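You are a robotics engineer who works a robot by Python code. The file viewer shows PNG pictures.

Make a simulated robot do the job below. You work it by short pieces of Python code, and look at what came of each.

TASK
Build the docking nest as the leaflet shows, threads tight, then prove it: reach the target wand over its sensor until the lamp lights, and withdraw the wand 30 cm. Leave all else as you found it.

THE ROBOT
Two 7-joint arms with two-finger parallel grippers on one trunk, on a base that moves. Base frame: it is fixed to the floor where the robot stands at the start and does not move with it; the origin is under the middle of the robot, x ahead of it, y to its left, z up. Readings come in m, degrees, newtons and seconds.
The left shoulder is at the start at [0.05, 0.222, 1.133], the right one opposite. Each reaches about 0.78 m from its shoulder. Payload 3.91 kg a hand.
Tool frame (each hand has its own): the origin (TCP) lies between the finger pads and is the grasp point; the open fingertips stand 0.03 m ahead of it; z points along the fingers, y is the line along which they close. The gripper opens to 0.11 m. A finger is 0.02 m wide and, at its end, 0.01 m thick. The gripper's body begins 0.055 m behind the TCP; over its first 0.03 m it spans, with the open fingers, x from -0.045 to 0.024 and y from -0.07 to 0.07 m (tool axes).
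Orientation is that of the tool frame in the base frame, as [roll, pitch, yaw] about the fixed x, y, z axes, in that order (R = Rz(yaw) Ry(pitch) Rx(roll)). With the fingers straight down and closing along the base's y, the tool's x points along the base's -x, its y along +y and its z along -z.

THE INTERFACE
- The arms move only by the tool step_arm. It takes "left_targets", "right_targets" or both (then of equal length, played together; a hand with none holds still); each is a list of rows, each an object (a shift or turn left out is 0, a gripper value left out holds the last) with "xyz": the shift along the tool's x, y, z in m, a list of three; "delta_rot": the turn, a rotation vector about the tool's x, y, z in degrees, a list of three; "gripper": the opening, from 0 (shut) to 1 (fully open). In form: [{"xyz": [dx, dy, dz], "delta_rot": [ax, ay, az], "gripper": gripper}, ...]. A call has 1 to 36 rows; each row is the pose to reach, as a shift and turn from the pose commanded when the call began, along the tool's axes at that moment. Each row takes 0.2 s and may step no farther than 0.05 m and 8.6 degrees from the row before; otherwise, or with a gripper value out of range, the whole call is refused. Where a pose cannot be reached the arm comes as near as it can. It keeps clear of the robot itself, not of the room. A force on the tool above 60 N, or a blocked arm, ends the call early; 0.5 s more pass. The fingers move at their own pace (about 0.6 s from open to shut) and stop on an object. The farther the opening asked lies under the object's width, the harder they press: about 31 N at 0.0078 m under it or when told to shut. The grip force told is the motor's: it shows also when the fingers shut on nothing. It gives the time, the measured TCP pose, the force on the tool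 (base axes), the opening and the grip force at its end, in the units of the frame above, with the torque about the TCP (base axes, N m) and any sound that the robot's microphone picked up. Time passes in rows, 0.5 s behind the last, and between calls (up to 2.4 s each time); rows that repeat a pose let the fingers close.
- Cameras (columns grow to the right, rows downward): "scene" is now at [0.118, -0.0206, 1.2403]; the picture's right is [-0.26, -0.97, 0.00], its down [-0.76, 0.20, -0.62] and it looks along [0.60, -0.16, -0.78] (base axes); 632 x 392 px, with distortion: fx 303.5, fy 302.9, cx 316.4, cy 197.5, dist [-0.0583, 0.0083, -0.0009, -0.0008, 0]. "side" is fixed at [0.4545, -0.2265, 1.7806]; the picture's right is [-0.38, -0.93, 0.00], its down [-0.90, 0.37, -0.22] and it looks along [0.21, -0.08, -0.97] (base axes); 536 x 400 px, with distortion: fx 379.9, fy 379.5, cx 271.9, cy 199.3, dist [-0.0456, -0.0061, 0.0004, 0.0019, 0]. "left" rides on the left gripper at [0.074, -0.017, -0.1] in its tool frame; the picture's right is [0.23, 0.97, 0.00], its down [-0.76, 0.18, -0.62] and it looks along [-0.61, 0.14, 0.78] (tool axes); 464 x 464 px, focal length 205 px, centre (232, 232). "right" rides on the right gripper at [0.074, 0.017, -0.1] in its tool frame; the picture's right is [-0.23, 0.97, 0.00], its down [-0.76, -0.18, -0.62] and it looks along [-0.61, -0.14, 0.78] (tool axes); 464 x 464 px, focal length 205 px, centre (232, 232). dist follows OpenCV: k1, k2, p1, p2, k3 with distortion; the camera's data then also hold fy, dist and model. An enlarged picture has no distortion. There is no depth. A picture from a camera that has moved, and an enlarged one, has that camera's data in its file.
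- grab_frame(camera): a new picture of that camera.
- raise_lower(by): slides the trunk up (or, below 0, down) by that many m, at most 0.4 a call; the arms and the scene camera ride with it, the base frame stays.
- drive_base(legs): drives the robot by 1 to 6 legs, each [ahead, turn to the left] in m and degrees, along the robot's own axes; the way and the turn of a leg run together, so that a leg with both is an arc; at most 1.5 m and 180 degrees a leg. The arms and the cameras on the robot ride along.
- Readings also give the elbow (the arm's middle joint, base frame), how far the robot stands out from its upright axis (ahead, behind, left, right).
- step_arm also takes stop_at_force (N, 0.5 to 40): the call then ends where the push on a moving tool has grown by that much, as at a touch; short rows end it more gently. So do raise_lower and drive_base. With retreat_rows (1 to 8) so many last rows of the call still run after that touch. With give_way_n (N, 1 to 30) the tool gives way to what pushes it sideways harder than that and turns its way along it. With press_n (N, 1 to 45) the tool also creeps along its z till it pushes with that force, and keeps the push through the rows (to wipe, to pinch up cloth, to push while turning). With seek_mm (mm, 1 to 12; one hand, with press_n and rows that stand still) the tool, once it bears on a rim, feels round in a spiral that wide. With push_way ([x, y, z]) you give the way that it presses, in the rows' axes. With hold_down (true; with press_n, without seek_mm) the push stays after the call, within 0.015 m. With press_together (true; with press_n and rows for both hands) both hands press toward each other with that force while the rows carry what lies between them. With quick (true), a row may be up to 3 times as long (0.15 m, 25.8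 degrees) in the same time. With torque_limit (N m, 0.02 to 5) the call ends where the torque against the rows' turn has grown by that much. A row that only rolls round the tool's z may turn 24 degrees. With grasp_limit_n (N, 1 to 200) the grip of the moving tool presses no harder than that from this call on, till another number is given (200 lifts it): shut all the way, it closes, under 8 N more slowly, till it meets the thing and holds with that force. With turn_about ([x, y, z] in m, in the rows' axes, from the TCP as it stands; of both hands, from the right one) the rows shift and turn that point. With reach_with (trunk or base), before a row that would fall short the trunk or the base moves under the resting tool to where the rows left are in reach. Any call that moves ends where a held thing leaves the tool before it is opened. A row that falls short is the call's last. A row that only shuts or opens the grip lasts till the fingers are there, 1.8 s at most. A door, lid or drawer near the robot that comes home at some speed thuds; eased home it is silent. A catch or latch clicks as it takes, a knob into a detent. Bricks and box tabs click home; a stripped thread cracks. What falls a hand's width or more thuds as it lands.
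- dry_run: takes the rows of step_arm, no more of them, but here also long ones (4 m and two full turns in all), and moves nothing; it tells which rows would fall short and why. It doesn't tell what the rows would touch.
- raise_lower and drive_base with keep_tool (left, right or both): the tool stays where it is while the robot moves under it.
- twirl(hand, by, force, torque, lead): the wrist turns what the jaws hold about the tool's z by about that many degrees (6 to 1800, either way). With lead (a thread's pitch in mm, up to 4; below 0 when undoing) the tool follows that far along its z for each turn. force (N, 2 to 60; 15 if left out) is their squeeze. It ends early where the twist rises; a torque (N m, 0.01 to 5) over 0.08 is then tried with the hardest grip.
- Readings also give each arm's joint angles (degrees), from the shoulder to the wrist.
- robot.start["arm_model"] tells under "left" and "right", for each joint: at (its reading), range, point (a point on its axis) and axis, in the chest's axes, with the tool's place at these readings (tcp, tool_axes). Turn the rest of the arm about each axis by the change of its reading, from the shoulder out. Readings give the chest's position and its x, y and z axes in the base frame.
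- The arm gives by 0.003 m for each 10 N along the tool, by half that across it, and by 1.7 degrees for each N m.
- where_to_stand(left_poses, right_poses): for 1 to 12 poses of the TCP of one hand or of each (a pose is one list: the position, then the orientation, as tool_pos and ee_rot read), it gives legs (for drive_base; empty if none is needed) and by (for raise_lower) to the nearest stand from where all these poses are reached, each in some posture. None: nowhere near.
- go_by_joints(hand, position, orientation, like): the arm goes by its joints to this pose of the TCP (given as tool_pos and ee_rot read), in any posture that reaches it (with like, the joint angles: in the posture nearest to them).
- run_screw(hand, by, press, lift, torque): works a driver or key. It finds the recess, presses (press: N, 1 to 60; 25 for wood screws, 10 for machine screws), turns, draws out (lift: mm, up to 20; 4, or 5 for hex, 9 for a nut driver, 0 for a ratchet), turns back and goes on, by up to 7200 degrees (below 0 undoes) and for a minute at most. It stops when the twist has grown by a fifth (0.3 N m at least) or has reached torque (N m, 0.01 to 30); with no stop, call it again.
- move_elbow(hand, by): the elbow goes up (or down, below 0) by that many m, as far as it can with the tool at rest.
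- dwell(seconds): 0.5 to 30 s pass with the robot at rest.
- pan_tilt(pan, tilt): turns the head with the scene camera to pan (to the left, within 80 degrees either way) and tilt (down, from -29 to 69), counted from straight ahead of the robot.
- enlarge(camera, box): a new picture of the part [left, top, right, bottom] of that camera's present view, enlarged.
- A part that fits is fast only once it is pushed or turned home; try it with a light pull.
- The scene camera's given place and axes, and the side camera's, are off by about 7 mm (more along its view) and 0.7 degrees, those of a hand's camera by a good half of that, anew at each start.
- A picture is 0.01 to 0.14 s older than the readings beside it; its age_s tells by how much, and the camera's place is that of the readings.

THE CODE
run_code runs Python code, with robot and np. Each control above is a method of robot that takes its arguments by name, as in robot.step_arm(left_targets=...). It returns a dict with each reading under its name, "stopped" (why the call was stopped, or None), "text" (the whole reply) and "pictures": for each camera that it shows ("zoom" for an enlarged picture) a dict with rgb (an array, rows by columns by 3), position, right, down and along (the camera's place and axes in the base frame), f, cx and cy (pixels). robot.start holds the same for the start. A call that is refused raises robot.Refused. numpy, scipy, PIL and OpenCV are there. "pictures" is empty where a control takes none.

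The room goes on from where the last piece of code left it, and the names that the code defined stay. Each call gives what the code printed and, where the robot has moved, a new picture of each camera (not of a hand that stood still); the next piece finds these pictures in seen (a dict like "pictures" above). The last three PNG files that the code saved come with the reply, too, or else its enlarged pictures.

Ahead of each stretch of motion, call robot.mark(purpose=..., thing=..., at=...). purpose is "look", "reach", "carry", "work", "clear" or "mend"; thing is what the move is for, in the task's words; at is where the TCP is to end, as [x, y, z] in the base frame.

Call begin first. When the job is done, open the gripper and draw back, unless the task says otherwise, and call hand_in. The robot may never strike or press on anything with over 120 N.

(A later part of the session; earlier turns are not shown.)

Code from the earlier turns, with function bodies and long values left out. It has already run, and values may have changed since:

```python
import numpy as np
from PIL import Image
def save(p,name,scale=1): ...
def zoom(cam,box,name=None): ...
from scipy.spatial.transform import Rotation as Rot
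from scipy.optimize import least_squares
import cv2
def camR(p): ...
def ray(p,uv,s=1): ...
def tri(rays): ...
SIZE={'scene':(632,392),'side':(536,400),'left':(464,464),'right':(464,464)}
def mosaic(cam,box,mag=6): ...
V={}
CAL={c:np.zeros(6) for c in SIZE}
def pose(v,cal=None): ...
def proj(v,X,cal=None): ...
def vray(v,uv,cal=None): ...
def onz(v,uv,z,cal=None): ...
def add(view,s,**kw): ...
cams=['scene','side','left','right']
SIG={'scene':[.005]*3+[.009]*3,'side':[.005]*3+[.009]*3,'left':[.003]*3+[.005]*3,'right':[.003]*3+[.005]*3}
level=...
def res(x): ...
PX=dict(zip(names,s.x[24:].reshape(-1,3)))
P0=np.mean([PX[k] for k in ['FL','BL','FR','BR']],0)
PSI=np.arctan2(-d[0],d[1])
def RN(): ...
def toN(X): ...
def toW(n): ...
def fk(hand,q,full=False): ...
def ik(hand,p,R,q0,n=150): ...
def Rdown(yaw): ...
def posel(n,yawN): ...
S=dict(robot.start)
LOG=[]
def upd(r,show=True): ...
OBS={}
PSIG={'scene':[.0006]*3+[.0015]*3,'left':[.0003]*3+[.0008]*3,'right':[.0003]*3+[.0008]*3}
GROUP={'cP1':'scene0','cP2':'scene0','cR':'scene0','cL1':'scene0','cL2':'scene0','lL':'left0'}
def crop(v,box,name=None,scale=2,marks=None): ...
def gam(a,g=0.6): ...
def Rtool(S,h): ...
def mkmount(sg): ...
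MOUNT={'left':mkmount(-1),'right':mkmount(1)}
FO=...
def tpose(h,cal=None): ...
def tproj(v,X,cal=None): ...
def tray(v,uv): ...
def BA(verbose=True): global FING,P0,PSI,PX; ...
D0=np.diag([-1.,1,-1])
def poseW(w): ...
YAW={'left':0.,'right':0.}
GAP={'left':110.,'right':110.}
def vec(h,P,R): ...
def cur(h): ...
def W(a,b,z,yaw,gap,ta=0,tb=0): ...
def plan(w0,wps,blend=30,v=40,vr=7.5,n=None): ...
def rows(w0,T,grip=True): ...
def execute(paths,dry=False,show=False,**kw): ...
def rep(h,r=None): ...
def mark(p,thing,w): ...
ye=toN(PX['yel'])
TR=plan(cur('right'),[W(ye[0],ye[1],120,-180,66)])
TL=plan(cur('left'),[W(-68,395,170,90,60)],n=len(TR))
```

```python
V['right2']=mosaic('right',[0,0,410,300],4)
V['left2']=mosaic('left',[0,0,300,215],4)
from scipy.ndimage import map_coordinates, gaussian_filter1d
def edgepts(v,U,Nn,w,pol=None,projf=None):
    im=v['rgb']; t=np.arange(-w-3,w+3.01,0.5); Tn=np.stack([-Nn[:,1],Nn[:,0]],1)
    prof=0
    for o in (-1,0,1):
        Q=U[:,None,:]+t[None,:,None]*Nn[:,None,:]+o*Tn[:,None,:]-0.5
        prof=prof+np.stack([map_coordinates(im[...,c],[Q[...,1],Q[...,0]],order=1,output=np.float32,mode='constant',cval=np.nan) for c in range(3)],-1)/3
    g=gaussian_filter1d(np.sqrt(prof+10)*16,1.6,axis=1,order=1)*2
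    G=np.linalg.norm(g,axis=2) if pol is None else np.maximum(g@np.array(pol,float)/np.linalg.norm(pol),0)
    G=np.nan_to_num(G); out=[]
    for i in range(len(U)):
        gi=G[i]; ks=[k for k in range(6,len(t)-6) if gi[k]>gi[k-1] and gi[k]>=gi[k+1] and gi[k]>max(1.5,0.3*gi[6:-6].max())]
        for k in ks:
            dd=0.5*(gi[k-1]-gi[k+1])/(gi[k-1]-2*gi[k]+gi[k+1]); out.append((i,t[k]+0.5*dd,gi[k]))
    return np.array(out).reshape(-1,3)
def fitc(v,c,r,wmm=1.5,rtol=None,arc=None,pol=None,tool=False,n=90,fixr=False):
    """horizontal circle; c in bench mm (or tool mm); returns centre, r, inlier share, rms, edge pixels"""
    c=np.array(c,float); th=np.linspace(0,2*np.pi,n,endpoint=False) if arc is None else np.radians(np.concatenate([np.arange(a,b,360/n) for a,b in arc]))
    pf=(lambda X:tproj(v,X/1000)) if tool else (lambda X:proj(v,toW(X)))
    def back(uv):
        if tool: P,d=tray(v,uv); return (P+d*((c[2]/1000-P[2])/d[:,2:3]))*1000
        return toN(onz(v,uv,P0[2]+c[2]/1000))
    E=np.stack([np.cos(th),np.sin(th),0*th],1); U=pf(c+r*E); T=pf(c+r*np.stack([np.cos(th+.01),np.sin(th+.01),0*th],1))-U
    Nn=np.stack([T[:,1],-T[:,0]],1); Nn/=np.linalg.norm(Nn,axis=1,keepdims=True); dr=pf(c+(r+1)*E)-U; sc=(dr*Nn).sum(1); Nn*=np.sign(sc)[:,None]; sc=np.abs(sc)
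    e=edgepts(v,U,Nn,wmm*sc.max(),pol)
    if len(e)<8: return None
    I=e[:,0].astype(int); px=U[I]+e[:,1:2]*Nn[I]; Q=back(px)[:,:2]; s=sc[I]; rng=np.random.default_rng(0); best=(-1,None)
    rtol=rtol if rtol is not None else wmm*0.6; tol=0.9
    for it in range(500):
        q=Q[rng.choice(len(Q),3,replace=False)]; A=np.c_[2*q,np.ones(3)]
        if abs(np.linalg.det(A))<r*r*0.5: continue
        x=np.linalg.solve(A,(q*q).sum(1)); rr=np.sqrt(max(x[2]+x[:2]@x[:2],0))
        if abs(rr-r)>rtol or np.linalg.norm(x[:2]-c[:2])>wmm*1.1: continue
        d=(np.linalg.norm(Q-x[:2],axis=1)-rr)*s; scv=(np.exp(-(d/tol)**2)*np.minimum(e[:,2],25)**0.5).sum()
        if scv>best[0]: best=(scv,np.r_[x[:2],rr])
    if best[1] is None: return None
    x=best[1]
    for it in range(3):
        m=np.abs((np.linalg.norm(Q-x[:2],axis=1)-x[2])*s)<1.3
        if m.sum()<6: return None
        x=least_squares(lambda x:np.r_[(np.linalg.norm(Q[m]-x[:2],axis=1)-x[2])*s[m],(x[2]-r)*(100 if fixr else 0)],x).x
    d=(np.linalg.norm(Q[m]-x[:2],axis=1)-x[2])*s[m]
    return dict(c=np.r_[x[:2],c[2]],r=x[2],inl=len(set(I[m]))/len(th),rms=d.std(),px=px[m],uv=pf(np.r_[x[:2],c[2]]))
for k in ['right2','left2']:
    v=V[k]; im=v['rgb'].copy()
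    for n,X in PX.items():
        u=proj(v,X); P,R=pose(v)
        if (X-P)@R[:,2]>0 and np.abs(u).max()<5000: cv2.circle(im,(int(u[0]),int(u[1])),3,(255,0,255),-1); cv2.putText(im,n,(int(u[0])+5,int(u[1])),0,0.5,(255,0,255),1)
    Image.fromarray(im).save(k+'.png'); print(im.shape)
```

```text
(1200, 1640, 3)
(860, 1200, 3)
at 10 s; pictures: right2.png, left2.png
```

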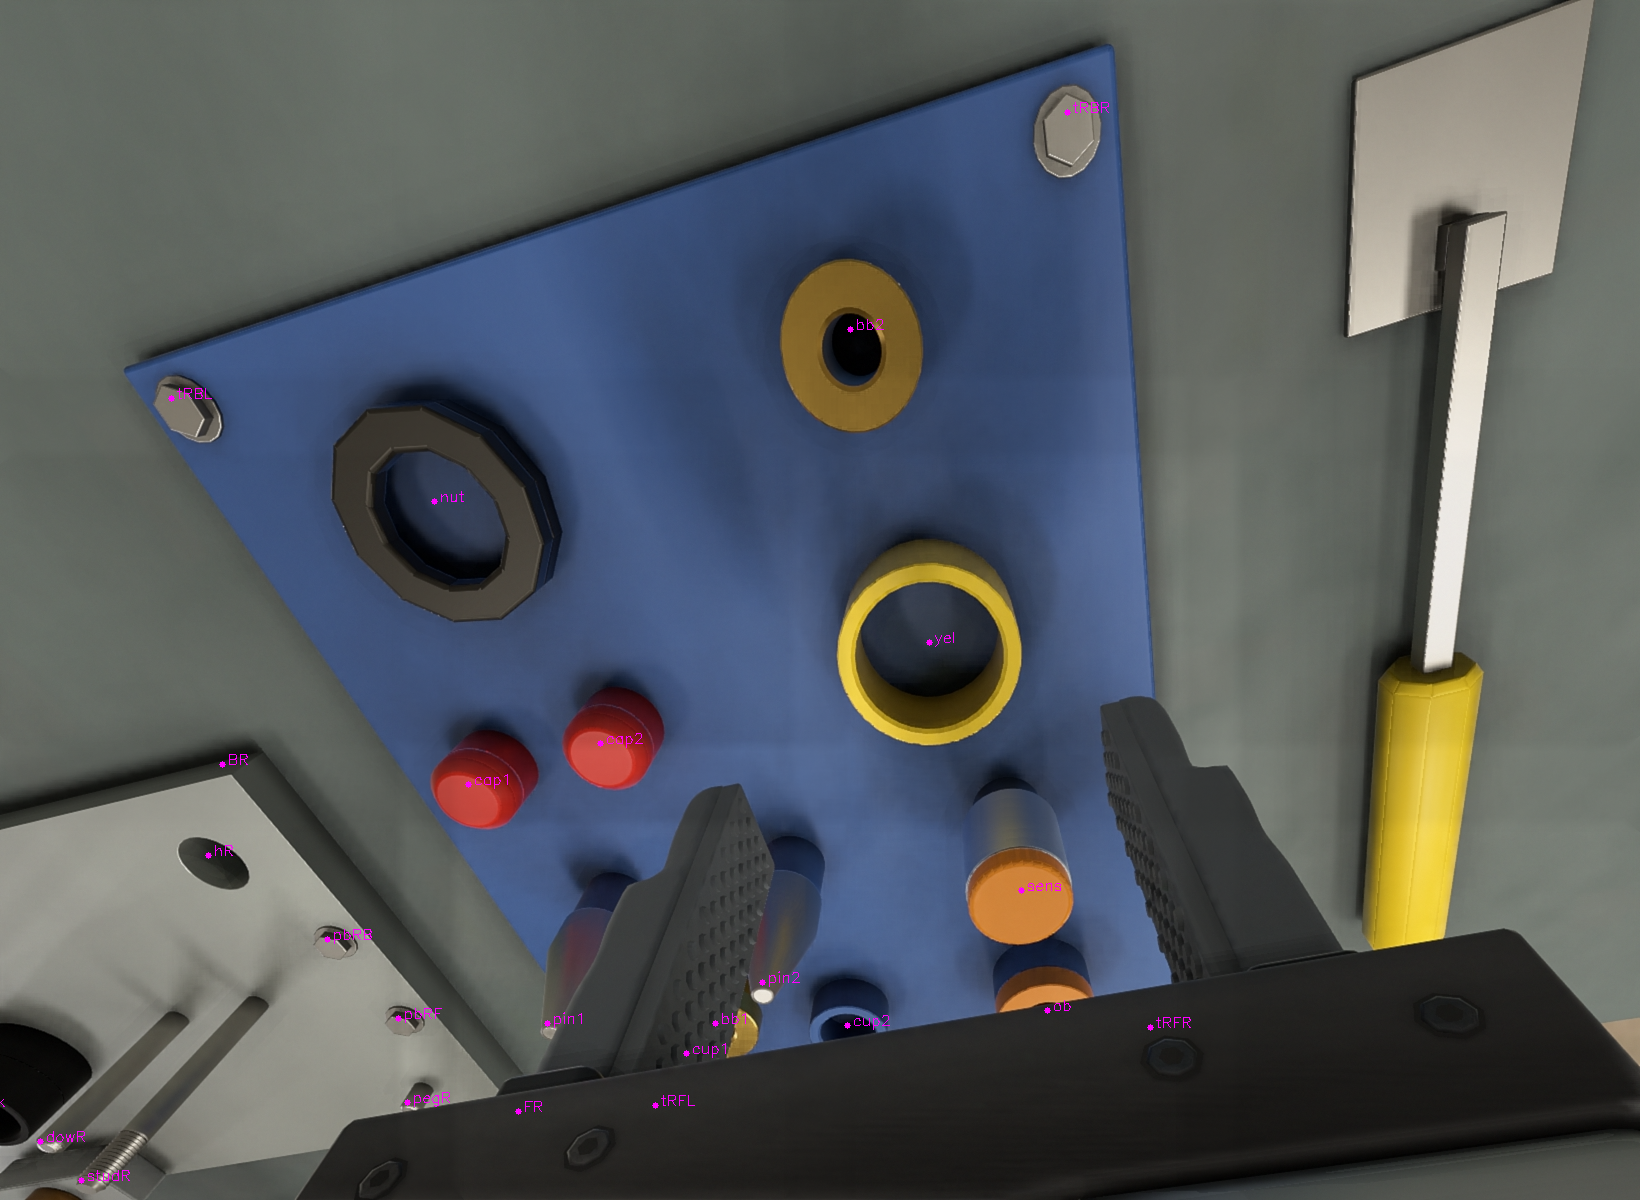

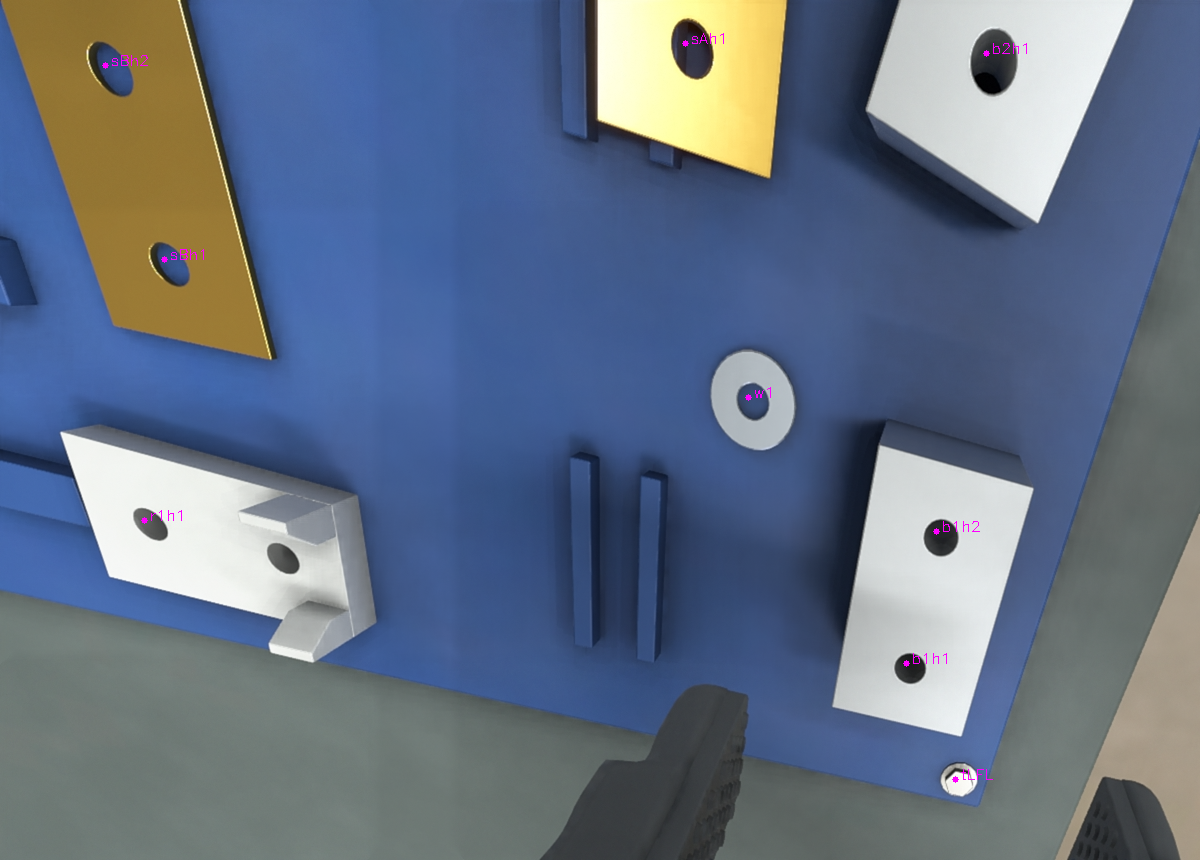

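```python
def add(view,s,sig=None,**kw):
    for k,(u,v) in kw.items(): OBS[(view,k)]=(u/s,v/s,sig or max(1.5,V[view]['f']/900))
add('right2',1,tRBR=(1068,129),tRBL=(179,410),bb2=(852,349),nut=(441,516),yel=(930,657),sens=(1020,902),pin2=(763,996),hR=(213,863),BR=(231,775),pbRB=(331,945),pbRF=(400,1023),cap1=(472,804),cap2=(603,760))
add('left2',1,sBh2=(109,69),sBh1=(169,264),sAh1=(692,49),b2h1=(994,62),w1=(753,401),b1h2=(941,538),b1h1=(910,668),r1h1=(150,524),r1h2=(283,558),tLFL=(959,782))
for k in list(OBS):
    if k[1] in('cap1','cap2','nut','sock'): OBS[k]=OBS[k][:2]+(4,)
nm=BA()
```

```text
scene [-4.41  4.36  0.92] [ 0.149  0.301 -0.974] sd [0.74 0.83 0.67] [0.09 0.08 0.07]
side [ 2.68 -1.36 -7.25] [-0.542 -0.359  0.715] sd [2.11 2.74 0.94] [0.17 0.12 0.05]
left [1.48 1.47 5.31] [-0.509  0.101 -0.649] sd [0.33 0.4  0.56] [0.09 0.06 0.05]
right [-0.33  3.66 -6.25] [-0.105  0.249  0.017] sd [0.34 0.43 0.55] [0.09 0.06 0.05]
left0 6 rms 1.17 [] [ 0.05 -0.12  0.1 ] [-0.02 -0.02  0.  ]
left1 21 rms 0.58 [] [-0.15  0.15  0.04] [ 0.01  0.01 -0.01]
left2 10 rms 0.42 [] [ 0.06 -0.13 -0.15] [-0.01  0.    0.01]
right0 13 rms 1.47 [('tRFR', 2.6)] [0.01 0.27 0.01] [0.04 0.   0.05]
right1 24 rms 0.82 [] [-0.15 -0.15  0.04] [-0.03  0.01 -0.03]
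right2 13 rms 0.68 [] [ 0.18 -0.04 -0.06] [-0.   -0.02 -0.  ]
sL 3 rms 0.56 [] [0. 0. 0.] [0. 0. 0.]
sL1 10 rms 0.28 [] [0. 0. 0.] [0. 0. 0.]
sL2 7 rms 0.37 [] [0. 0. 0.] [0. 0. 0.]
sP 18 rms 0.38 [] [0. 0. 0.] [0. 0. 0.]
sR 16 rms 0.48 [] [0. 0. 0.] [0. 0. 0.]
scene1 49 rms 0.72 [] [-0.03  0.17 -0.  ] [-0.01  0.03  0.02]
P0 [ 0.604  -0.2214  0.8647] +- [0.33 0.33 0.65] -22.834226630469413 fing [ 0.05  0.59  0.28 -0.17 -0.02  0.25  0.04  0.08]
at 10 s; pictures: none, as the robot has not moved
```

```python
RAD=dict(hL=10.2,hR=10.2,hM=13.2,b1h1=4.6,b1h2=4.6,b2h1=4.6,b2h2=4.6,r1h1=4.6,r1h2=4.6,r2h1=4.6,r2h2=4.6,w1=12,w2=12,ob=19,bb1=15,bb2=15,yel=20.3,cup1=11,cup2=11,sBh1=4.6,sBh2=4.6)
NEW={}
for n,r0 in RAD.items():
    out=[]
    for vw in ['side0','scene0','scene1','left0','left1','left2','right0','right1','right2']:
        v=V[vw]; P,R=pose(v)
        if (PX[n]-P)@R[:,2]<=0: continue
        u=proj(v,PX[n]); H,Wd=v['rgb'].shape[:2]
        if not(0<u[0]<Wd and 0<u[1]<H): continue
        f=fitc(v,toN(PX[n]),r0,wmm=1.2,rtol=1.0)
        if f is None or f['inl']<0.45: continue
        NEW[(vw,n)]=f; out.append(f"{vw}:r{f['r']:.2f} i{f['inl']:.2f} d{(f['c']-toN(PX[n]))[:2].round(1)}")
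    print(n,toN(PX[n]).round(1),' | '.join(out))
```

```text
hL [ 57.8 140.    0. ] side0:r10.29 i1.00 d[0.2 0. ] | scene0:r10.24 i1.00 d[-1.3 -0.2] | scene1:r10.28 i0.90 d[-0.2 -0.1] | left0:r10.21 i0.99 d[0.8 0.6] | left1:r10.37 i0.99 d[0.7 0.3]
hR [  57.7 -140.     0. ] side0:r10.28 i1.00 d[0.2 0.1] | scene0:r10.22 i1.00 d[-1.7  0.4] | scene1:r10.32 i0.82 d[-0.3  0.2] | left1:r10.37 i1.00 d[0.6 0.2] | right1:r10.31 i1.00 d[0.9 0.5] | right2:r10.26 i1.00 d[-0.5  0.1]
hM [59.7  0.   0. ] side0:r13.26 i1.00 d[0.2 0.1] | scene0:r13.33 i0.69 d[-1.8  0. ] | scene1:r13.28 i1.00 d[-0.4  0. ] | left0:r13.26 i1.00 d[0.8 0.5] | left1:r13.38 i0.96 d[0.6 0. ] | right1:r13.30 i1.00 d[0.7 0.5]
b1h1 [-68.7 414.7  37.5] side0:r4.37 i1.00 d[-0.1 -0.6] | scene0:r4.36 i1.00 d[-1.  -0.6] | left0:r4.25 i1.00 d[0.6 0.3] | left2:r4.39 i1.00 d[-0.1  0.3]
b1h2 [-68.5 378.8  37.5] side0:r4.37 i1.00 d[-0.1 -0.5] | scene0:r4.36 i1.00 d[-1.1 -0.6] | scene1:r4.44 i1.00 d[-0.1 -0.2] | left0:r4.27 i1.00 d[0.6 0.3] | left2:r4.42 i1.00 d[-0.2  0.2]
b2h1 [-56.9 293.   37.5] side0:r4.37 i1.00 d[-0.1 -0.4] | scene0:r4.39 i1.00 d[-1.4 -0.6] | scene1:r4.45 i1.00 d[-0.2 -0.3] | left0:r4.29 i1.00 d[0.5 0.5] | left2:r4.45 i1.00 d[-0.2  0. ] | right0:r4.28 i1.00 d[0.2 0.4]
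b2h2 [-64.2 257.9  37.5] side0:r4.40 i1.00 d[-0.1 -0.5] | scene0:r4.34 i1.00 d[-1.4 -0.7] | scene1:r4.44 i1.00 d[-0.3 -0.5] | left0:r4.31 i1.00 d[0.5 0.4] | right0:r4.29 i1.00 d[0.2 0.2]
r1h1 [157.3 439.3   6.2] side0:r4.33 i1.00 d[-0.3 -0.2] | scene1:r4.42 i1.00 d[-0.6 -0.4] | left1:r4.35 i1.00 d[0.8 0.7] | left2:r4.36 i1.00 d[-0.3  0. ]
r1h2 [121.5 440.2   5.6] side0:r4.37 i1.00 d[-0.3 -0.1] | scene0:r4.47 i0.52 d[-0.7 -0.3] | left1:r4.34 i0.62 d[0.8 1.3] | left2:r4.38 i1.00 d[-0.   0.2]
r2h1 [128.9 284.3   5.8] side0:r4.32 i1.00 d[-0.1 -0.2] | scene0:r4.33 i1.00 d[-1.2 -0.5] | scene1:r4.40 i1.00 d[-0.4 -0.4] | left1:r4.37 i1.00 d[0.7 0.4]
r2h2 [ 98.4 265.1   6. ] side0:r4.33 i1.00 d[-0.1 -0.2] | scene0:r4.37 i1.00 d[-1.3 -0.4] | scene1:r4.43 i1.00 d[-0.4 -0.3] | left1:r4.42 i1.00 d[0.5 0.4] | right0:r5.04 i0.77 d[ 0.7 -0.1]
w1 [-10.8 367.   -5.5] side0:r11.78 i1.00 d[-0.1 -0.3] | scene0:r11.99 i1.00 d[-0.9 -0.4] | scene1:r11.96 i1.00 d[-0.1 -0.1] | left0:r12.04 i1.00 d[0.6 0.5] | left2:r11.79 i1.00 d[-0.   0.2]
w2 [195.1 385.    3.2] side0:r12.06 i0.97 d[-0.3 -0.1] | scene0:r12.04 i1.00 d[-1.6 -0.6] | scene1:r12.00 i1.00 d[-0.5 -0.3] | left1:r12.07 i1.00 d[0.8 0.7]
ob [ -60.4 -399.6   16.6] side0:r18.02 i0.73 d[ 0.3 -0.4] | scene0:r18.03 i0.91 d[ 0.3 -0.7] | scene1:r17.99 i0.77 d[ 0.6 -1.2] | right1:r18.03 i0.62 d[ 1.2 -0.5]
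bb1 [ -39.6 -281.5   15.9] side0:r14.77 i1.00 d[-0.2  0.1] | scene0:r14.56 i0.83 d[-1.4  0.2] | scene1:r14.91 i1.00 d[-0.7  0.2] | right0:r15.00 i0.52 d[0.7 0.3] | right1:r14.85 i0.80 d[0.4 0.2] | right2:r14.89 i0.70 d[-0.3  0. ]
bb2 [ 144.1 -386.8   15.9] side0:r14.87 i1.00 d[ 0.4 -0.5] | scene0:r14.55 i0.84 d[-1.7  0.6] | scene1:r14.93 i1.00 d[-0.8  0.5] | right1:r14.99 i1.00 d[ 1.4 -0.3] | right2:r14.87 i0.98 d[-0.2  0. ]
yel [  76.4 -387.8   14.9] side0:r19.38 i0.99 d[ 0.1 -0.4] | scene0:r20.37 i0.59 d[-0.1 -0.8] | scene1:r19.31 i1.00 d[-0.4 -0.1] | right1:r19.37 i0.61 d[ 1.2 -0.4] | right2:r20.54 i0.87 d[-1.   0.3]
cup1 [ -60.  -259.5    7.6] side0:r10.71 i0.97 d[-0.2  0.1] | scene0:r11.33 i0.62 d[-0.9 -0.3] | scene1:r10.61 i1.00 d[-0.6  0. ] | right0:r10.65 i1.00 d[0.7 0.2] | right1:r10.58 i1.00 d[ 0.6 -0.1]
cup2 [ -60.2 -324.6    6.8] side0:r10.74 i0.97 d[0.1 0.1] | scene0:r10.54 i1.00 d[-0.7 -0.1] | scene1:r10.62 i1.00 d[ 0.1 -0.5] | right0:r10.66 i0.76 d[1.5 0. ] | right1:r10.62 i0.87 d[ 0.9 -0.1]
sBh1 [140.  373.3  -4.9] side0:r4.38 i1.00 d[-0.3  0.1] | scene0:r4.31 i1.00 d[-1.7 -0.5] | scene1:r4.37 i1.00 d[-0.6 -0.2] | left1:r4.33 i1.00 d[0.7 0.7] | left2:r4.39 i1.00 d[-0.1  0.1]
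sBh2 [142.  337.4  -5. ] side0:r4.38 i1.00 d[-0.5  0.1] | scene0:r4.30 i1.00 d[-1.7 -0.4] | scene1:r4.37 i1.00 d[-0.8 -0.2] | left1:r4.34 i1.00 d[0.4 0.6] | left2:r4.41 i1.00 d[-0.2  0.1]
at 10 s; pictures: none, as the robot has not moved
```

```python
for k in list(OBS): OBS[k]=OBS[k][:2]+(8.0 if k[0] not in('sL','sR') else 5,)
good=[n for n in RAD if n not in('ob','yel','bb1','bb2','cup1','cup2')]
for (vw,n),f in NEW.items():
    if n in good and f['inl']>0.8: OBS[(vw,n)]=(*f['uv'],0.35 if n[0]!='w' else 0.6)
    if n in('bb1','bb2','cup1','cup2') and f['inl']>0.95: OBS[(vw,n)]=(*f['uv'],0.7)
level[0]=['hL','hM','hR','FL','BL','FR','BR']
nm=BA()
def setframe():
    global P0,PSI
    d=PX['hL']-PX['hR']; PSI=np.arctan2(-d[0],d[1]); P0=(PX['hL']+PX['hR'])/2-RN()@np.array([0.058,0,0])
setframe()
for n in nm: print(n,toN(PX[n]).round(2),end='; ')
```

```text
scene [-5.01  4.25  0.71] [ 0.248  0.36  -0.991] sd [0.62 0.77 0.65] [0.08 0.07 0.07]
side [ 2.58 -3.61 -7.84] [-0.669 -0.351  0.748] sd [1.25 1.48 0.72] [0.09 0.07 0.04]
left [1.64 1.23 4.82] [-0.536  0.045 -0.682] sd [0.26 0.36 0.51] [0.07 0.04 0.04]
right [-0.15  4.02 -6.9 ] [-0.039  0.178  0.052] sd [0.31 0.48 0.52] [0.1  0.05 0.04]
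left0 11 rms 0.49 [] [-0.11 -0.23  0.17] [-0.   -0.02 -0.02]
left1 21 rms 0.3 [] [-0.11  0.31  0.12] [0.02 0.02 0.02]
left2 10 rms 0.43 [] [ 0.18 -0.16 -0.42] [-0.   -0.02 -0.  ]
right0 13 rms 0.41 [] [-0.04  0.25  0.07] [ 0.05 -0.01  0.05]
right1 24 rms 0.4 [] [-0.11 -0.16 -0.06] [-0.02  0.02 -0.02]
right2 13 rms 0.26 [] [ 0.17 -0.04  0.11] [ 0.01 -0.02 -0.02]
sL 3 rms 0.14 [] [0. 0. 0.] [0. 0. 0.]
sL1 10 rms 0.09 [] [0. 0. 0.] [0. 0. 0.]
sL2 7 rms 0.08 [] [0. 0. 0.] [0. 0. 0.]
sP 18 rms 0.1 [] [0. 0. 0.] [0. 0. 0.]
sR 16 rms 0.17 [] [0. 0. 0.] [0. 0. 0.]
scene0 13 rms 0.21 [] [ 0.41 -0.12 -0.06] [-0.02  0.    0.  ]
scene1 51 rms 0.36 [] [-0.38  0.28  0.04] [-0.01  0.    0.01]
side0 19 rms 0.52 [] [0. 0. 0.] [0. 0. 0.]
P0 [ 0.604  -0.2214  0.8656] +- [0.25 0.25 0.59] -22.850386534878137 fing [ 0.08  0.78  0.44 -0.24  0.11  0.24  0.03 -0.04]
BL [ 84.21 169.41   0.01]; BR [  84.65 -169.53    0.01]; FL [-84.35 169.17   0.01]; FR [ -84.56 -169.78    0.01]; b1h1 [-68.48 414.34  37.06]; b1h2 [-68.35 378.42  37.05]; b2h1 [-56.79 292.66  37.08]; b2h2 [-64.05 257.52  37.03]; bb1 [ -39.74 -281.52   15.91]; bb2 [ 144.52 -386.94   15.99]; cap1 [  64.95 -245.72   13.21]; cap2 [  68.64 -290.     12.94]; cup1 [ -59.84 -259.7     7.45]; cup2 [ -60.   -324.5     7.58]; dowL [-0.33 71.83 60.01]; dowR [ -0.43 -71.78  60.01]; hL [ 58.   139.87   0.  ]; hM [59.96 -0.07  0.02]; hR [  58.   -139.87   -0.  ]; k1 [199.1  314.79  14.81]; k2 [194.97 257.87  14.48]; nut [ 134.83 -277.21    3.88]; ob [ -60.46 -399.62   16.73]; pbLB [ 19.54 157.73   3.87]; pbLF [-20.2  157.83   3.87]; pbRB [  19.99 -158.27    3.87]; pbRF [ -20.27 -158.13    3.87]; pegL [-58.26 139.11  12.41]; pegR [ -57.94 -139.85   10.92]; pin1 [   9.99 -259.6    58.88]; pin2 [   9.84 -324.61   58.78]; r1h1 [157.03 438.71   6.11];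 r1h2 [121.17 439.58   5.92]; r2h1 [128.7  283.68   6.1 ]; r2h2 [ 98.18 264.67   6.14]; sAh1 [  8.28 301.83   3.32]; sAh2 [  8.19 265.79   3.21]; sBh1 [139.73 372.97  -4.89]; sBh2 [141.58 337.06  -4.88]; sens [  14.62 -399.53   44.43]; sock [-5.44 -0.54 29.86]; studL [ -0.07 107.85  80.55]; studR [  -0.16 -107.93   80.55]; tLBL [238.29 468.2   -3.65]; tLBR [237.94 225.07  -3.65]; tLFL [-98.75 467.65  -3.65]; tLFR [-98.93 225.43  -3.65]; tRBL [ 168.37 -225.58   -3.65]; tRBR [ 168.64 -438.17   -3.65]; tRFL [ -98.91 -225.61   -3.65]; tRFR [ -99.1  -437.96   -3.65]; w1 [-10.67 366.6   -5.69]; w2 [194.73 384.43   3.43]; yel [  76.69 -388.02   14.83];
at 10 s; pictures: none, as the robot has not moved
```

```python
def around(v,n,half,px=400,marks=None,g=1.0):
    u=proj(v,toW(n)); P,R=pose(v); d=(toW(n)-P)@R[:,2]; h=half/1000*v['f']/d
    s=px/(2*h); M=np.array([[s,0,px/2-s*(u[0]-0.5)-0.5],[0,s,px/2-s*(u[1]-0.5)-0.5]])
    a=cv2.warpAffine(v['rgb'],M,(px,px),flags=cv2.INTER_CUBIC); a=gam(a,g)
    if marks is not None:
        for m in proj(v,toW(np.asarray(marks,float).reshape(-1,3))):
            q=(m-u)*s+px/2-0.5; cv2.circle(a,(int(round(q[0]*16)),int(round(q[1]*16))),14,(255,0,255),-1,cv2.LINE_AA,4)
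    return a
def ring(a,b,z,r,n=36): t=np.linspace(0,2*np.pi,n,endpoint=False); return np.c_[a+r*np.cos(t),b+r*np.sin(t),z+0*t]
def sheet(ims,name,cols=3):
    while len(ims)%cols: ims=ims+[np.zeros_like(ims[0])]
    Image.fromarray(np.vstack([np.hstack(ims[i:i+cols]) for i in range(0,len(ims),cols)])).save(name)
def mfit(vws,c,r,**kw):
    """circle fitted in several views, centre triangulated"""
    c=np.array(c,float)
    for it in range(2):
        fs=[(v,fitc(V[v],c,r,**kw)) for v in vws]; fs=[(v,f) for v,f in fs if f and f['inl']>0.4]
        if len(fs)<2: return None
        X,e=tri([vray(V[v],f['uv']) for v,f in fs]); c=toN(X); r=np.median([f['r'] for v,f in fs])
    print(c.round(2),'r',[round(f['r'],2) for v,f in fs],'inl',[round(f['inl'],2) for v,f in fs],[float(x) for x in e]); return c,r
mk=np.vstack([ring(-5,0,30,19),ring(-5,0,30,15.3),ring(-5,0,0,19)])
sheet([around(V[v],[-5,0,15],35,500,mk,0.4) for v in ['side0','scene0','scene1','left0','right1','left1']],'a.png')
mk=np.vstack([ring(76.6,-388,15,23.5),ring(76.6,-388,15,19.4),ring(76.6,-388,-8,23.5)])
mk2=np.vstack([ring(14.6,-399.5,44.4,13.5),ring(14.6,-399.5,37,15),ring(14.6,-399.5,1,15)])
sheet([around(V[v],[76,-388,5],40,500,mk) for v in ['scene0','scene1','right2']]+[around(V[v],[15,-400,20],42,500,mk2) for v in ['scene0','scene1','right2']],'b.png')
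mk=np.vstack([ring(134.8,-277.2,4,24),ring(134.8,-277.2,4,15.3),ring(134.8,-277.2,-8,24)])
sheet([around(V[v],[135,-277,0],38,500,mk,0.5) for v in ['side0','scene1','right2']],'c.png')
```

```text
at 10 s; pictures: a.png, b.png, c.png
```

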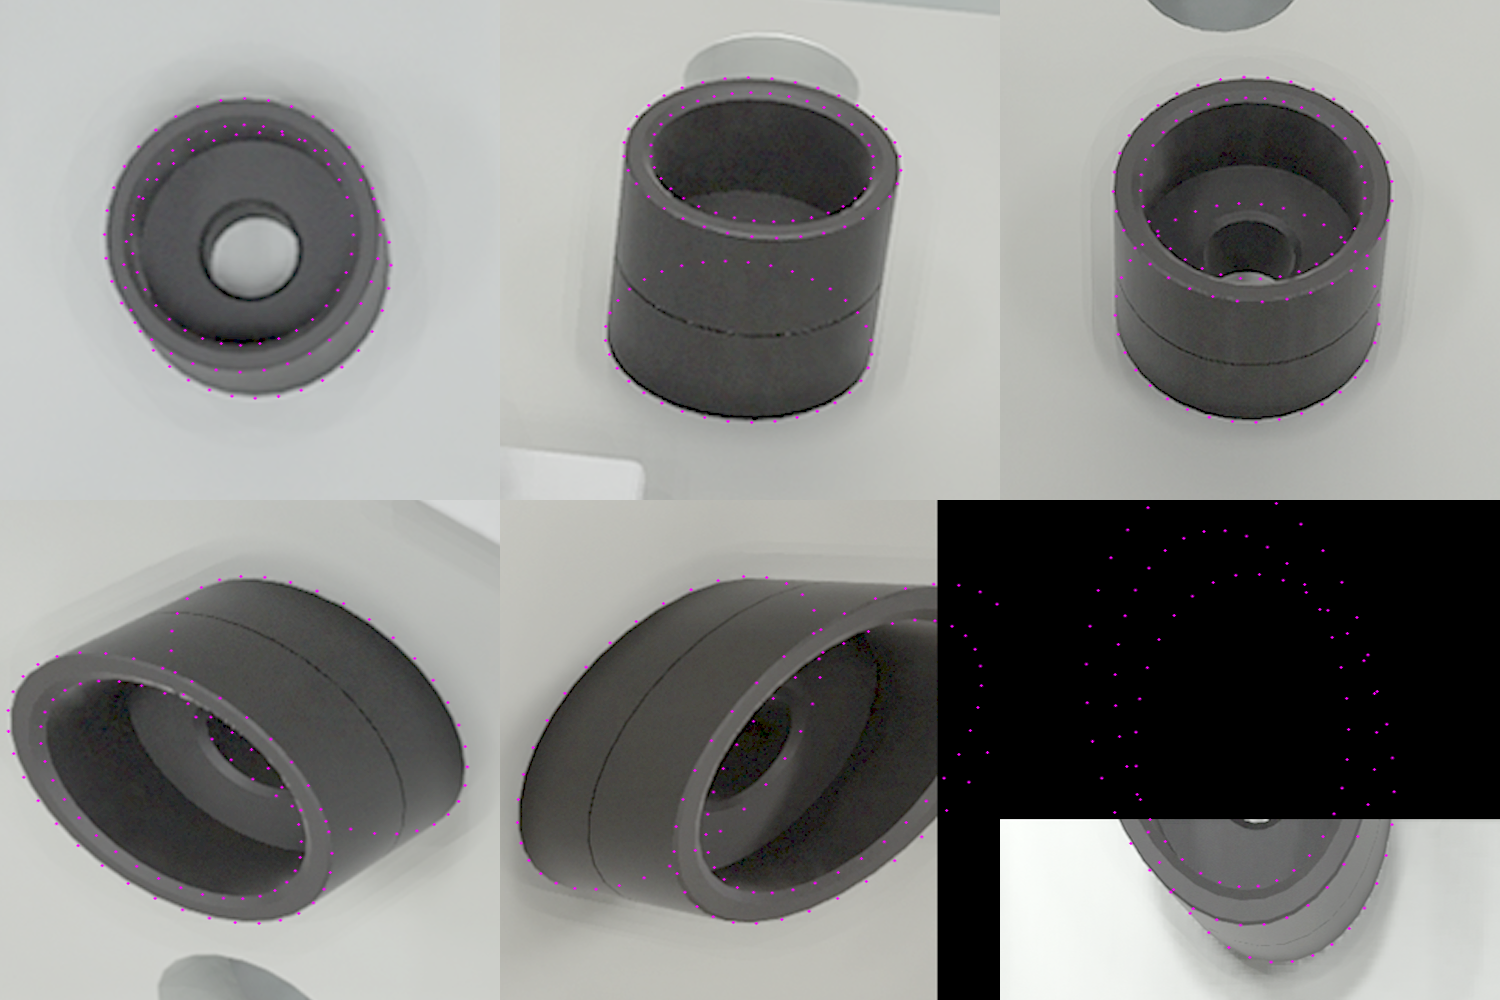

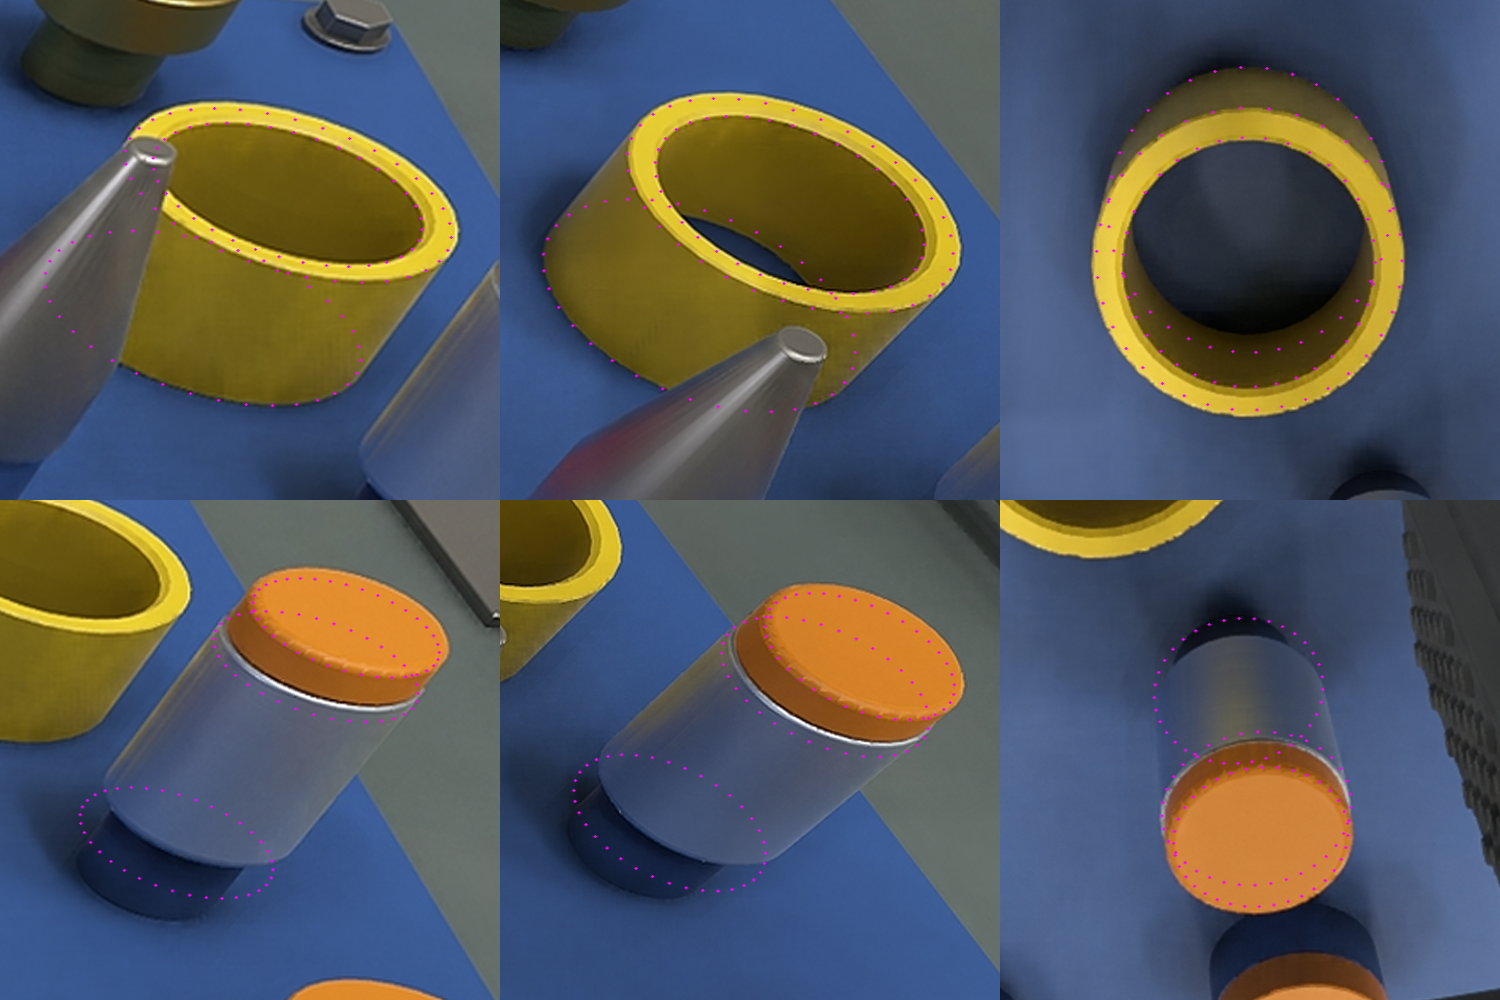

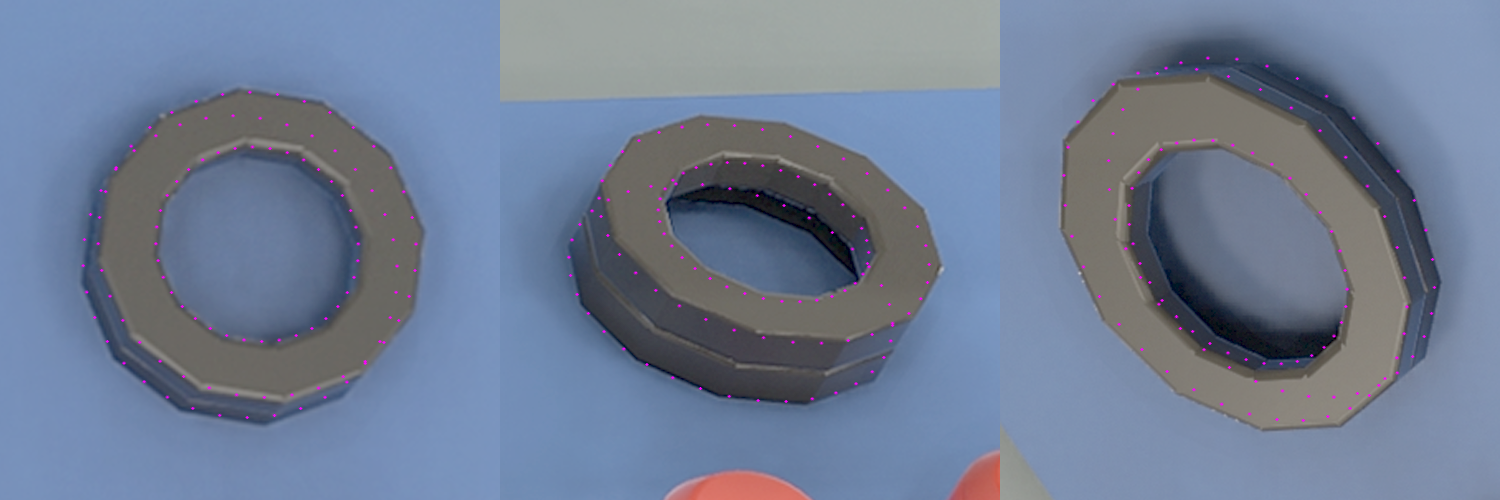

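```python
print('sleeve outer');mfit(['side0','scene0','scene1','right1','right2'],[76.6,-388,16],24,wmm=0.8,rtol=0.4)
print('sleeve inner');mfit(['side0','scene0','scene1','right1','right2'],[76.6,-388,15],19.4,wmm=0.6,rtol=0.3)
print('socket outer');mfit(['side0','scene0','scene1','left0'],[-5,0,30],18.8,wmm=0.8,rtol=0.4)
print('socket base');mfit(['side0','scene0','scene1','left0','right1'],[-5,0,0],18.8,wmm=0.8,rtol=0.4)
print('sensor cap');mfit(['side0','scene0','scene1','right0','right1','right2'],[14.8,-399.7,45],13.8,wmm=0.9,rtol=0.6)
print('orange');mfit(['side0','scene0','scene1','right0','right1'],[-60,-400,17],18,wmm=0.9,rtol=0.6)
def camtool(v,usedp=True):
    """true tool pose (bench frame) from a hand camera's picture"""
    h=v['cam']; P,R=pose(v); p,M=tpose(h); Rt=R@M.T; Pt=P-Rt@p
    j=0 if h=='left' else 1
    return vec(h,Pt+Rt@FING[2+3*j:5+3*j],Rt)
print(camtool(V['right2']),cur('right')); print(camtool(V['left2']),cur('left'))
```

```text
sleeve outer
[  76.44 -387.97   16.03] r [np.float64(23.95), np.float64(23.98), np.float64(23.96), np.float64(23.98), np.float64(23.91)] inl [0.99, 0.9, 0.99, 0.98, 0.92] [0.1, 0.1, 0.1, 0.1, 0.2]
sleeve inner
[  76.43 -387.95   15.47] r [np.float64(19.35), np.float64(19.13), np.float64(19.31), np.float64(19.32), np.float64(19.29)] inl [1.0, 0.9, 1.0, 1.0, 1.0] [0.1, 0.2, 0.1, 0.1, 0.2]
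socket outer
[-4.94  0.   29.7 ] r [np.float64(18.92), np.float64(18.94), np.float64(18.89), np.float64(18.86)] inl [0.98, 0.96, 0.97, 0.96] [0.0, 0.0, 0.0, 0.0]
socket base
[-4.8  -0.01  0.34] r [np.float64(18.91), np.float64(19.04), np.float64(19.07), np.float64(18.95), np.float64(18.84)] inl [0.84, 0.68, 0.62, 0.66, 0.61] [0.0, 0.0, 0.1, 0.1, 0.2]
sensor cap
[  14.82 -399.43   45.73] r [np.float64(14.46), np.float64(14.59), np.float64(14.27), np.float64(14.55), np.float64(14.45), np.float64(14.27)] inl [0.97, 0.79, 0.92, 0.98, 0.97, 0.96] [0.1, 0.3, 0.1, 0.2, 0.1, 0.2]
orange
[ -59.88 -399.63   17.9 ] r [np.float64(17.97), np.float64(18.01), np.float64(17.95), np.float64(18.04), np.float64(17.95)] inl [1.0, 0.99, 1.0, 1.0, 0.98] [0.2, 0.1, 0.1, 0.2, 0.1]
[  77.9396 -387.3265  117.4949 -180.0489    0.073    -0.1094   66.    ] [  79.4467 -387.9637  117.1678 -180.1356    0.1998   -0.1005   66.    ]
[-68.3651 395.4918 169.2202  90.2068  -0.2821  -0.1671  60.    ] [-67.6514 394.0237 168.4678  90.2646  -0.1991  -0.2009  60.    ]
at 10 s; pictures: none, as the robot has not moved
```

```python
for h in ['left','right']:
    for st,v in [(robot.start,V[h+'0']),(LOG[1],V[h+'1']),(S,V[h+'2'])]:
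        R=Rtool(st,h); Rc=camR(v)@MOUNT[h][1].T
        p,Rf=fk(h,st[h+'_joint angles']); C=np.array(st['chest axes']).T; pw=C@p+st['chest position']
        print(h,(Rc.T@(v['position']-np.array(st[h+'_tool_pos']))*1000).round(2),np.degrees(Rot.from_matrix(R.T@Rc).as_rotvec()).round(2),(Rc.T@(v['position']-pw)*1000).round(2))
for h in ['left','right']:
    print(seen[h]['position'],V[h+'2']['position'],robot.grab_frame(camera=h)['pictures'][h]['position'])
```

```text
left [  73.54  -16.93 -100.82] [0.04 0.03 0.06] [  73.16  -16.6  -100.01]
left [  74.98  -17.16 -101.93] [-0.01  0.06  0.04] [  73.48  -16.67 -100.77]
left [  72.42  -16.19 -101.8 ] [-0.05  0.09  0.06] [  73.58  -16.47 -101.01]
right [  75.21   17.28 -101.11] [0.06 0.   0.1 ] [ 74.09  17.88 -99.66]
right [  74.65   18.61 -100.27] [-0.05 -0.09  0.02] [  74.38   18.53 -100.7 ]
right [  72.45   16.82 -100.69] [-0.14 -0.   -0.11] [ 72.72  15.69 -99.82]
[0.6818 0.0956 1.1363] [0.6818 0.0956 1.1363] [0.6818 0.0956 1.1363]
[ 0.5865 -0.6533  1.0836] [ 0.5865 -0.6533  1.0836] [ 0.5865 -0.6533  1.0836]
at 10 s; pictures: none, as the robot has not moved
```

```python
ST={}
def state(h,r=None):
    p=r['pictures'][h] if r is not None and h in r.get('pictures',{}) else robot.grab_frame(camera=h)['pictures'][h]
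    v={k:p[k] for k in('position','right','down','along')}; v['cam']=h; ST[h]=camtool(v); return ST[h]
def rep(h,r=None):
    print(h,'t',S['clock'],ST[h][:6].round(2),'read-',(cur(h)-ST[h])[:3].round(1),'F',np.round(np.array(S[h+'_force'])@RN(),1),'M',np.round(np.array(S[h+'_moment'])@RN(),2),'gap',S[h+'_finger_gap'],S[h+'_gripper_force'],'q',S[h+'_joint angles'])
    if r is not None:
        ex={k:v for k,v in r.items() if k not in robot.start and 'joints allow' not in k}
        if r.get('stopped') or ex: print('   >>',r.get('stopped'),ex)
        for l in r['text'].split('\n'):
            if l.split(':')[0] not in r: print('   ::',l)
def execute(paths,dry=False,**kw):
    a={h+'_targets':rows(w0,T) for h,(w0,T) in paths.items()}
    if dry: print(robot.dry_run(**a)['text']); return
    r=robot.step_arm(**a,**kw); upd(r,False)
    for h,(w0,T) in paths.items(): YAW[h]=T[-1][3]; GAP[h]=T[-1][6]; state(h,r); rep(h,r)
    return r
def withgap(w,g): w=np.array(w,float); w[6]=g; return w
def go(h,wps,close=None,dry=False,blend=30,v=40,vr=7.5,pre=None,hold=0,**kw):
    w0=ST[h].copy(); w1=w0; Ts=[]
    if pre is not None:
        w1=withgap(w0,pre); Ts.append([w1])
    T=plan(w1,wps,blend=blend,v=v,vr=vr); Ts.append(T)
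    if hold: Ts.append([T[-1]]*hold)
    if close is not None: Ts.append([T[-1],withgap(T[-1],close)])
    T=np.vstack(Ts)
    if dry: print(len(T),'rows')
    return execute({h:(w0,T)},dry=dry,**kw)
def snap(h,box=None,mag=4,c=None):
    """one enlarged picture, round tool point c (mm) for a hand camera"""
    Wd,H=SIZE[h]; tw,th=Wd/mag,H/mag
    if box is None:
        u=tproj(dict(cam=h,f=204.8,cx=232,cy=232),np.array(c if c is not None else [0,0,30.])/1000); box=[u[0]-tw/2,u[1]-th/2,u[0]+tw/2,u[1]+th/2]
    p=dict(robot.enlarge(camera=h,box=[int(round(x)) for x in box])['pictures']['zoom']); p['cam']=h; return p
def look(cam,n,mag=6):
    """one enlarged picture of any camera round bench point n"""
    p=dict(robot.grab_frame(camera=cam)['pictures'][cam]); p['cam']=cam; u=proj(p,toW(n))
    if 'dist' in p:
        x=(u-[p['cx'],p['cy']])/p['f']; r2=x@x; u=x*(1+p['dist'][0]*r2+p['dist'][1]*r2*r2)*p['f']+[p['cx'],p['cy']]
    Wd,H=SIZE[cam]; tw,th=Wd/mag,H/mag; l=np.clip(u[0]-tw/2,0,Wd-tw); t=np.clip(u[1]-th/2,0,H-th)
    v=snap(cam,[l,t,l+tw,t+th])
    if cam=='scene' and np.allclose(v['position'],V['scene1']['position'],atol=2e-4): v['dpose']=V['scene1']['dpose']
    return v
ST['right']=camtool(V['right2']); ST['left']=camtool(V['left2'])
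g=W(76.4,-388,32,-180,60)
mark('reach','yellow sleeve',g)
r=go('right',[g],close=36,v=25)
v=snap('right',mag=3); V['t']=v; save(v,'a.png',2)
```

```text
right t 11.5 [  75.12 -390.43   32.01 -180.05    0.09   -0.02] read- [1.7 1.  1.2] F [-0.4  0.7 -0.7] M [ 0.03  0.04 -0.03] gap 0.0467 30.9 q [-46.4, 133.2, 9.8, 90.3, -52.7, 51.1, 9.0]
   >> None {'left_mean force': [0.16, 0.04, 0.27], 'right_mean force': [0.32, 0.08, -0.01]}
at 12 s; pictures: scene, right, side, a.png
```

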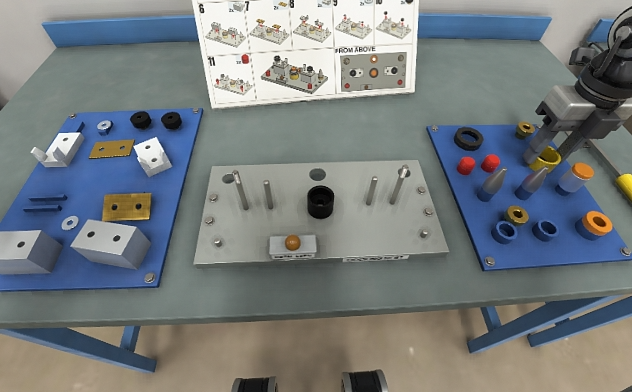

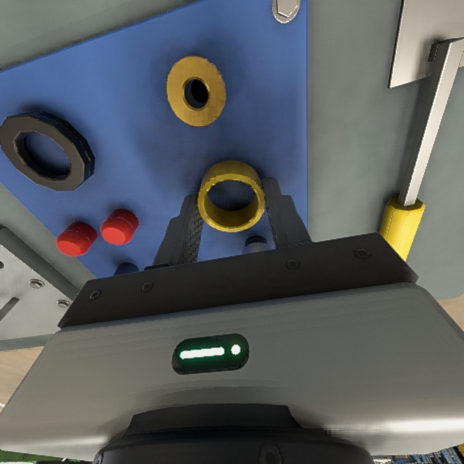

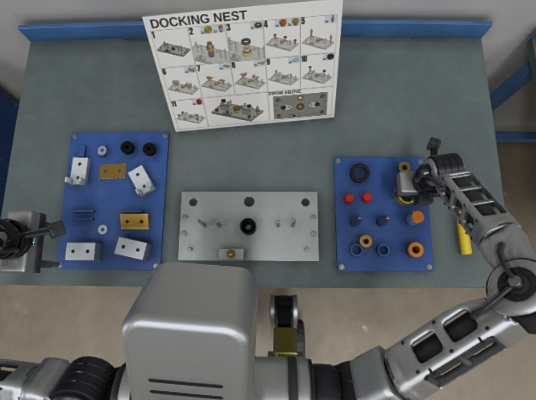

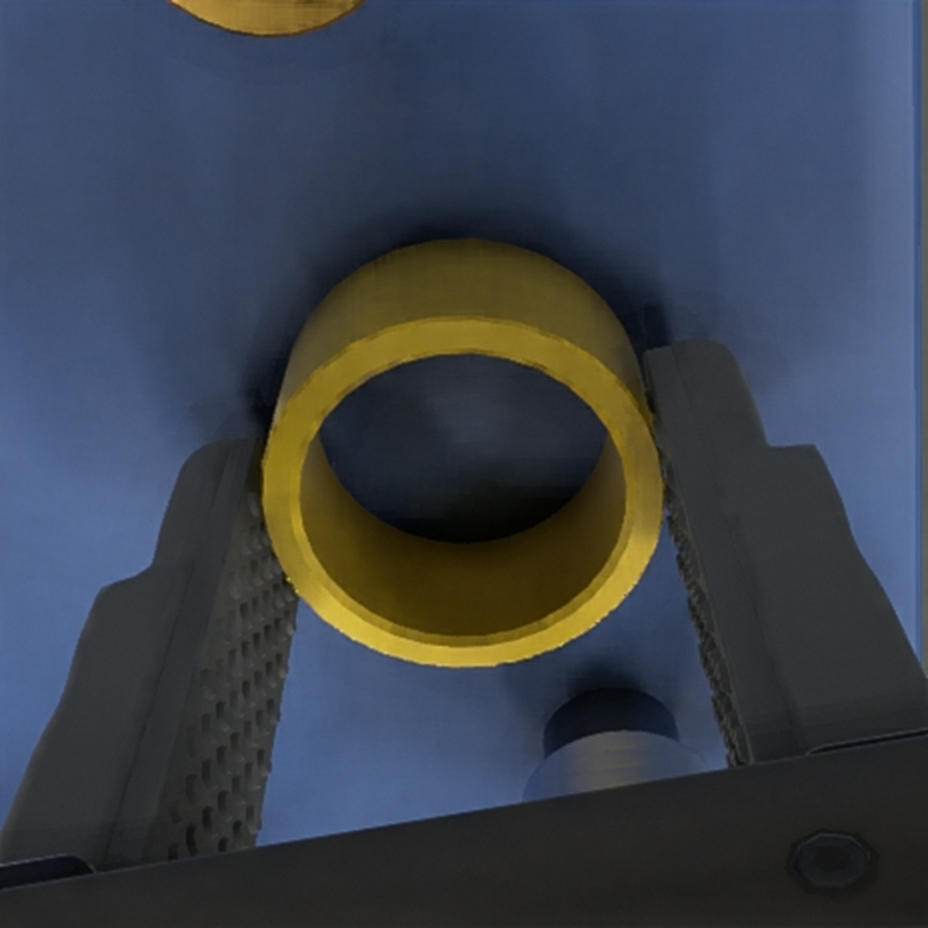

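```python
def locate(v,feats,wmm=2.5,verbose=True):
    """correct the view's pose from known horizontal circles [(a,b,z,r),..]"""
    v['dpose']=np.zeros(6); vs=v
    for it,w in enumerate([wmm,0.8]):
        fs=[]
        for c in feats:
            f=fitc(v,c[:3],c[3],wmm=w,rtol=0.35)
            if f and f['inl']>0.5: fs.append((c,f))
        if not fs: print('locate: none'); return
        def res(x):
            v['dpose']=x; r=[x[:3]/0.001,x[3:]/0.001]
            for c,f in fs:
                Q=toN(onz(v,f['px'],P0[2]+c[2]/1000))[:,:2]; d=np.linalg.norm(Q-c[:2],axis=1)
                q=Q-c[:2]; A=np.c_[q/d[:,None],np.ones(len(d))]; k=np.linalg.lstsq(A,d-c[3],rcond=None)[0]
                r.append(k/np.array([0.08,0.08,0.08]))
            return np.concatenate(r)
        s=least_squares(res,v['dpose'].copy(),x_scale=0.001); v['dpose']=s.x
    if verbose: print('locate',len(fs),'d',(s.x[:3]@RN()*1000).round(2),np.degrees(s.x[3:]).round(2),'res',(s.fun[6:]*0.08).round(2))
    return camtool(v)
print('bolt washer');bw=mfit(['side0','scene1','right1','right2'],[168.5,-438,-7],7.5,wmm=0.9,rtol=0.8)
print('bb2');b2=mfit(['side0','scene1','right1','right2'],[144.5,-387,16],14.9,wmm=0.7,rtol=0.3)
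v=mosaic('right',[150,0,320,250],3); V['t']=v
print(locate(v,[np.r_[bw[0],bw[1]],np.r_[b2[0],b2[1]]]))
f=fitc(v,[76.4,-388,16],23.95,wmm=3,rtol=0.3); print('sleeve',f['c'],f['r'],f['inl'])
f=fitc(v,[0,0,16],23.95,wmm=3,rtol=0.5,tool=True); print('in hand',f['c'],f['r'],f['inl'])
```

```text
bolt washer
[ 168.6  -438.34   -6.34] r [np.float64(6.94), np.float64(6.9), np.float64(6.98), np.float64(6.8)] inl [1.0, 0.8, 0.83, 1.0] [0.3, 0.2, 0.1, 0.2]
bb2
[ 144.53 -386.99   15.99] r [np.float64(14.86), np.float64(14.97), np.float64(14.95), np.float64(14.86)] inl [1.0, 1.0, 1.0, 0.98] [0.2, 0.1, 0.0, 0.1]
locate 2 d [0.19 1.32 0.88] [ 0.01 -0.   -0.01] res [ 0.02  0.   -0.09 -0.02 -0.01 -0.02]
[  75.312  -389.084    32.8911 -180.0644    0.0994   -0.0175   36.    ]
sleeve [  76.047  -389.0833   16.    ] 23.69990556977093 0.7777777777777778
in hand [ 1.8158  0.2764 16.    ] 23.758013039914662 0.8222222222222222
at 12 s; pictures: 236_zoom.png, 237_zoom.png, 238_zoom.png
```

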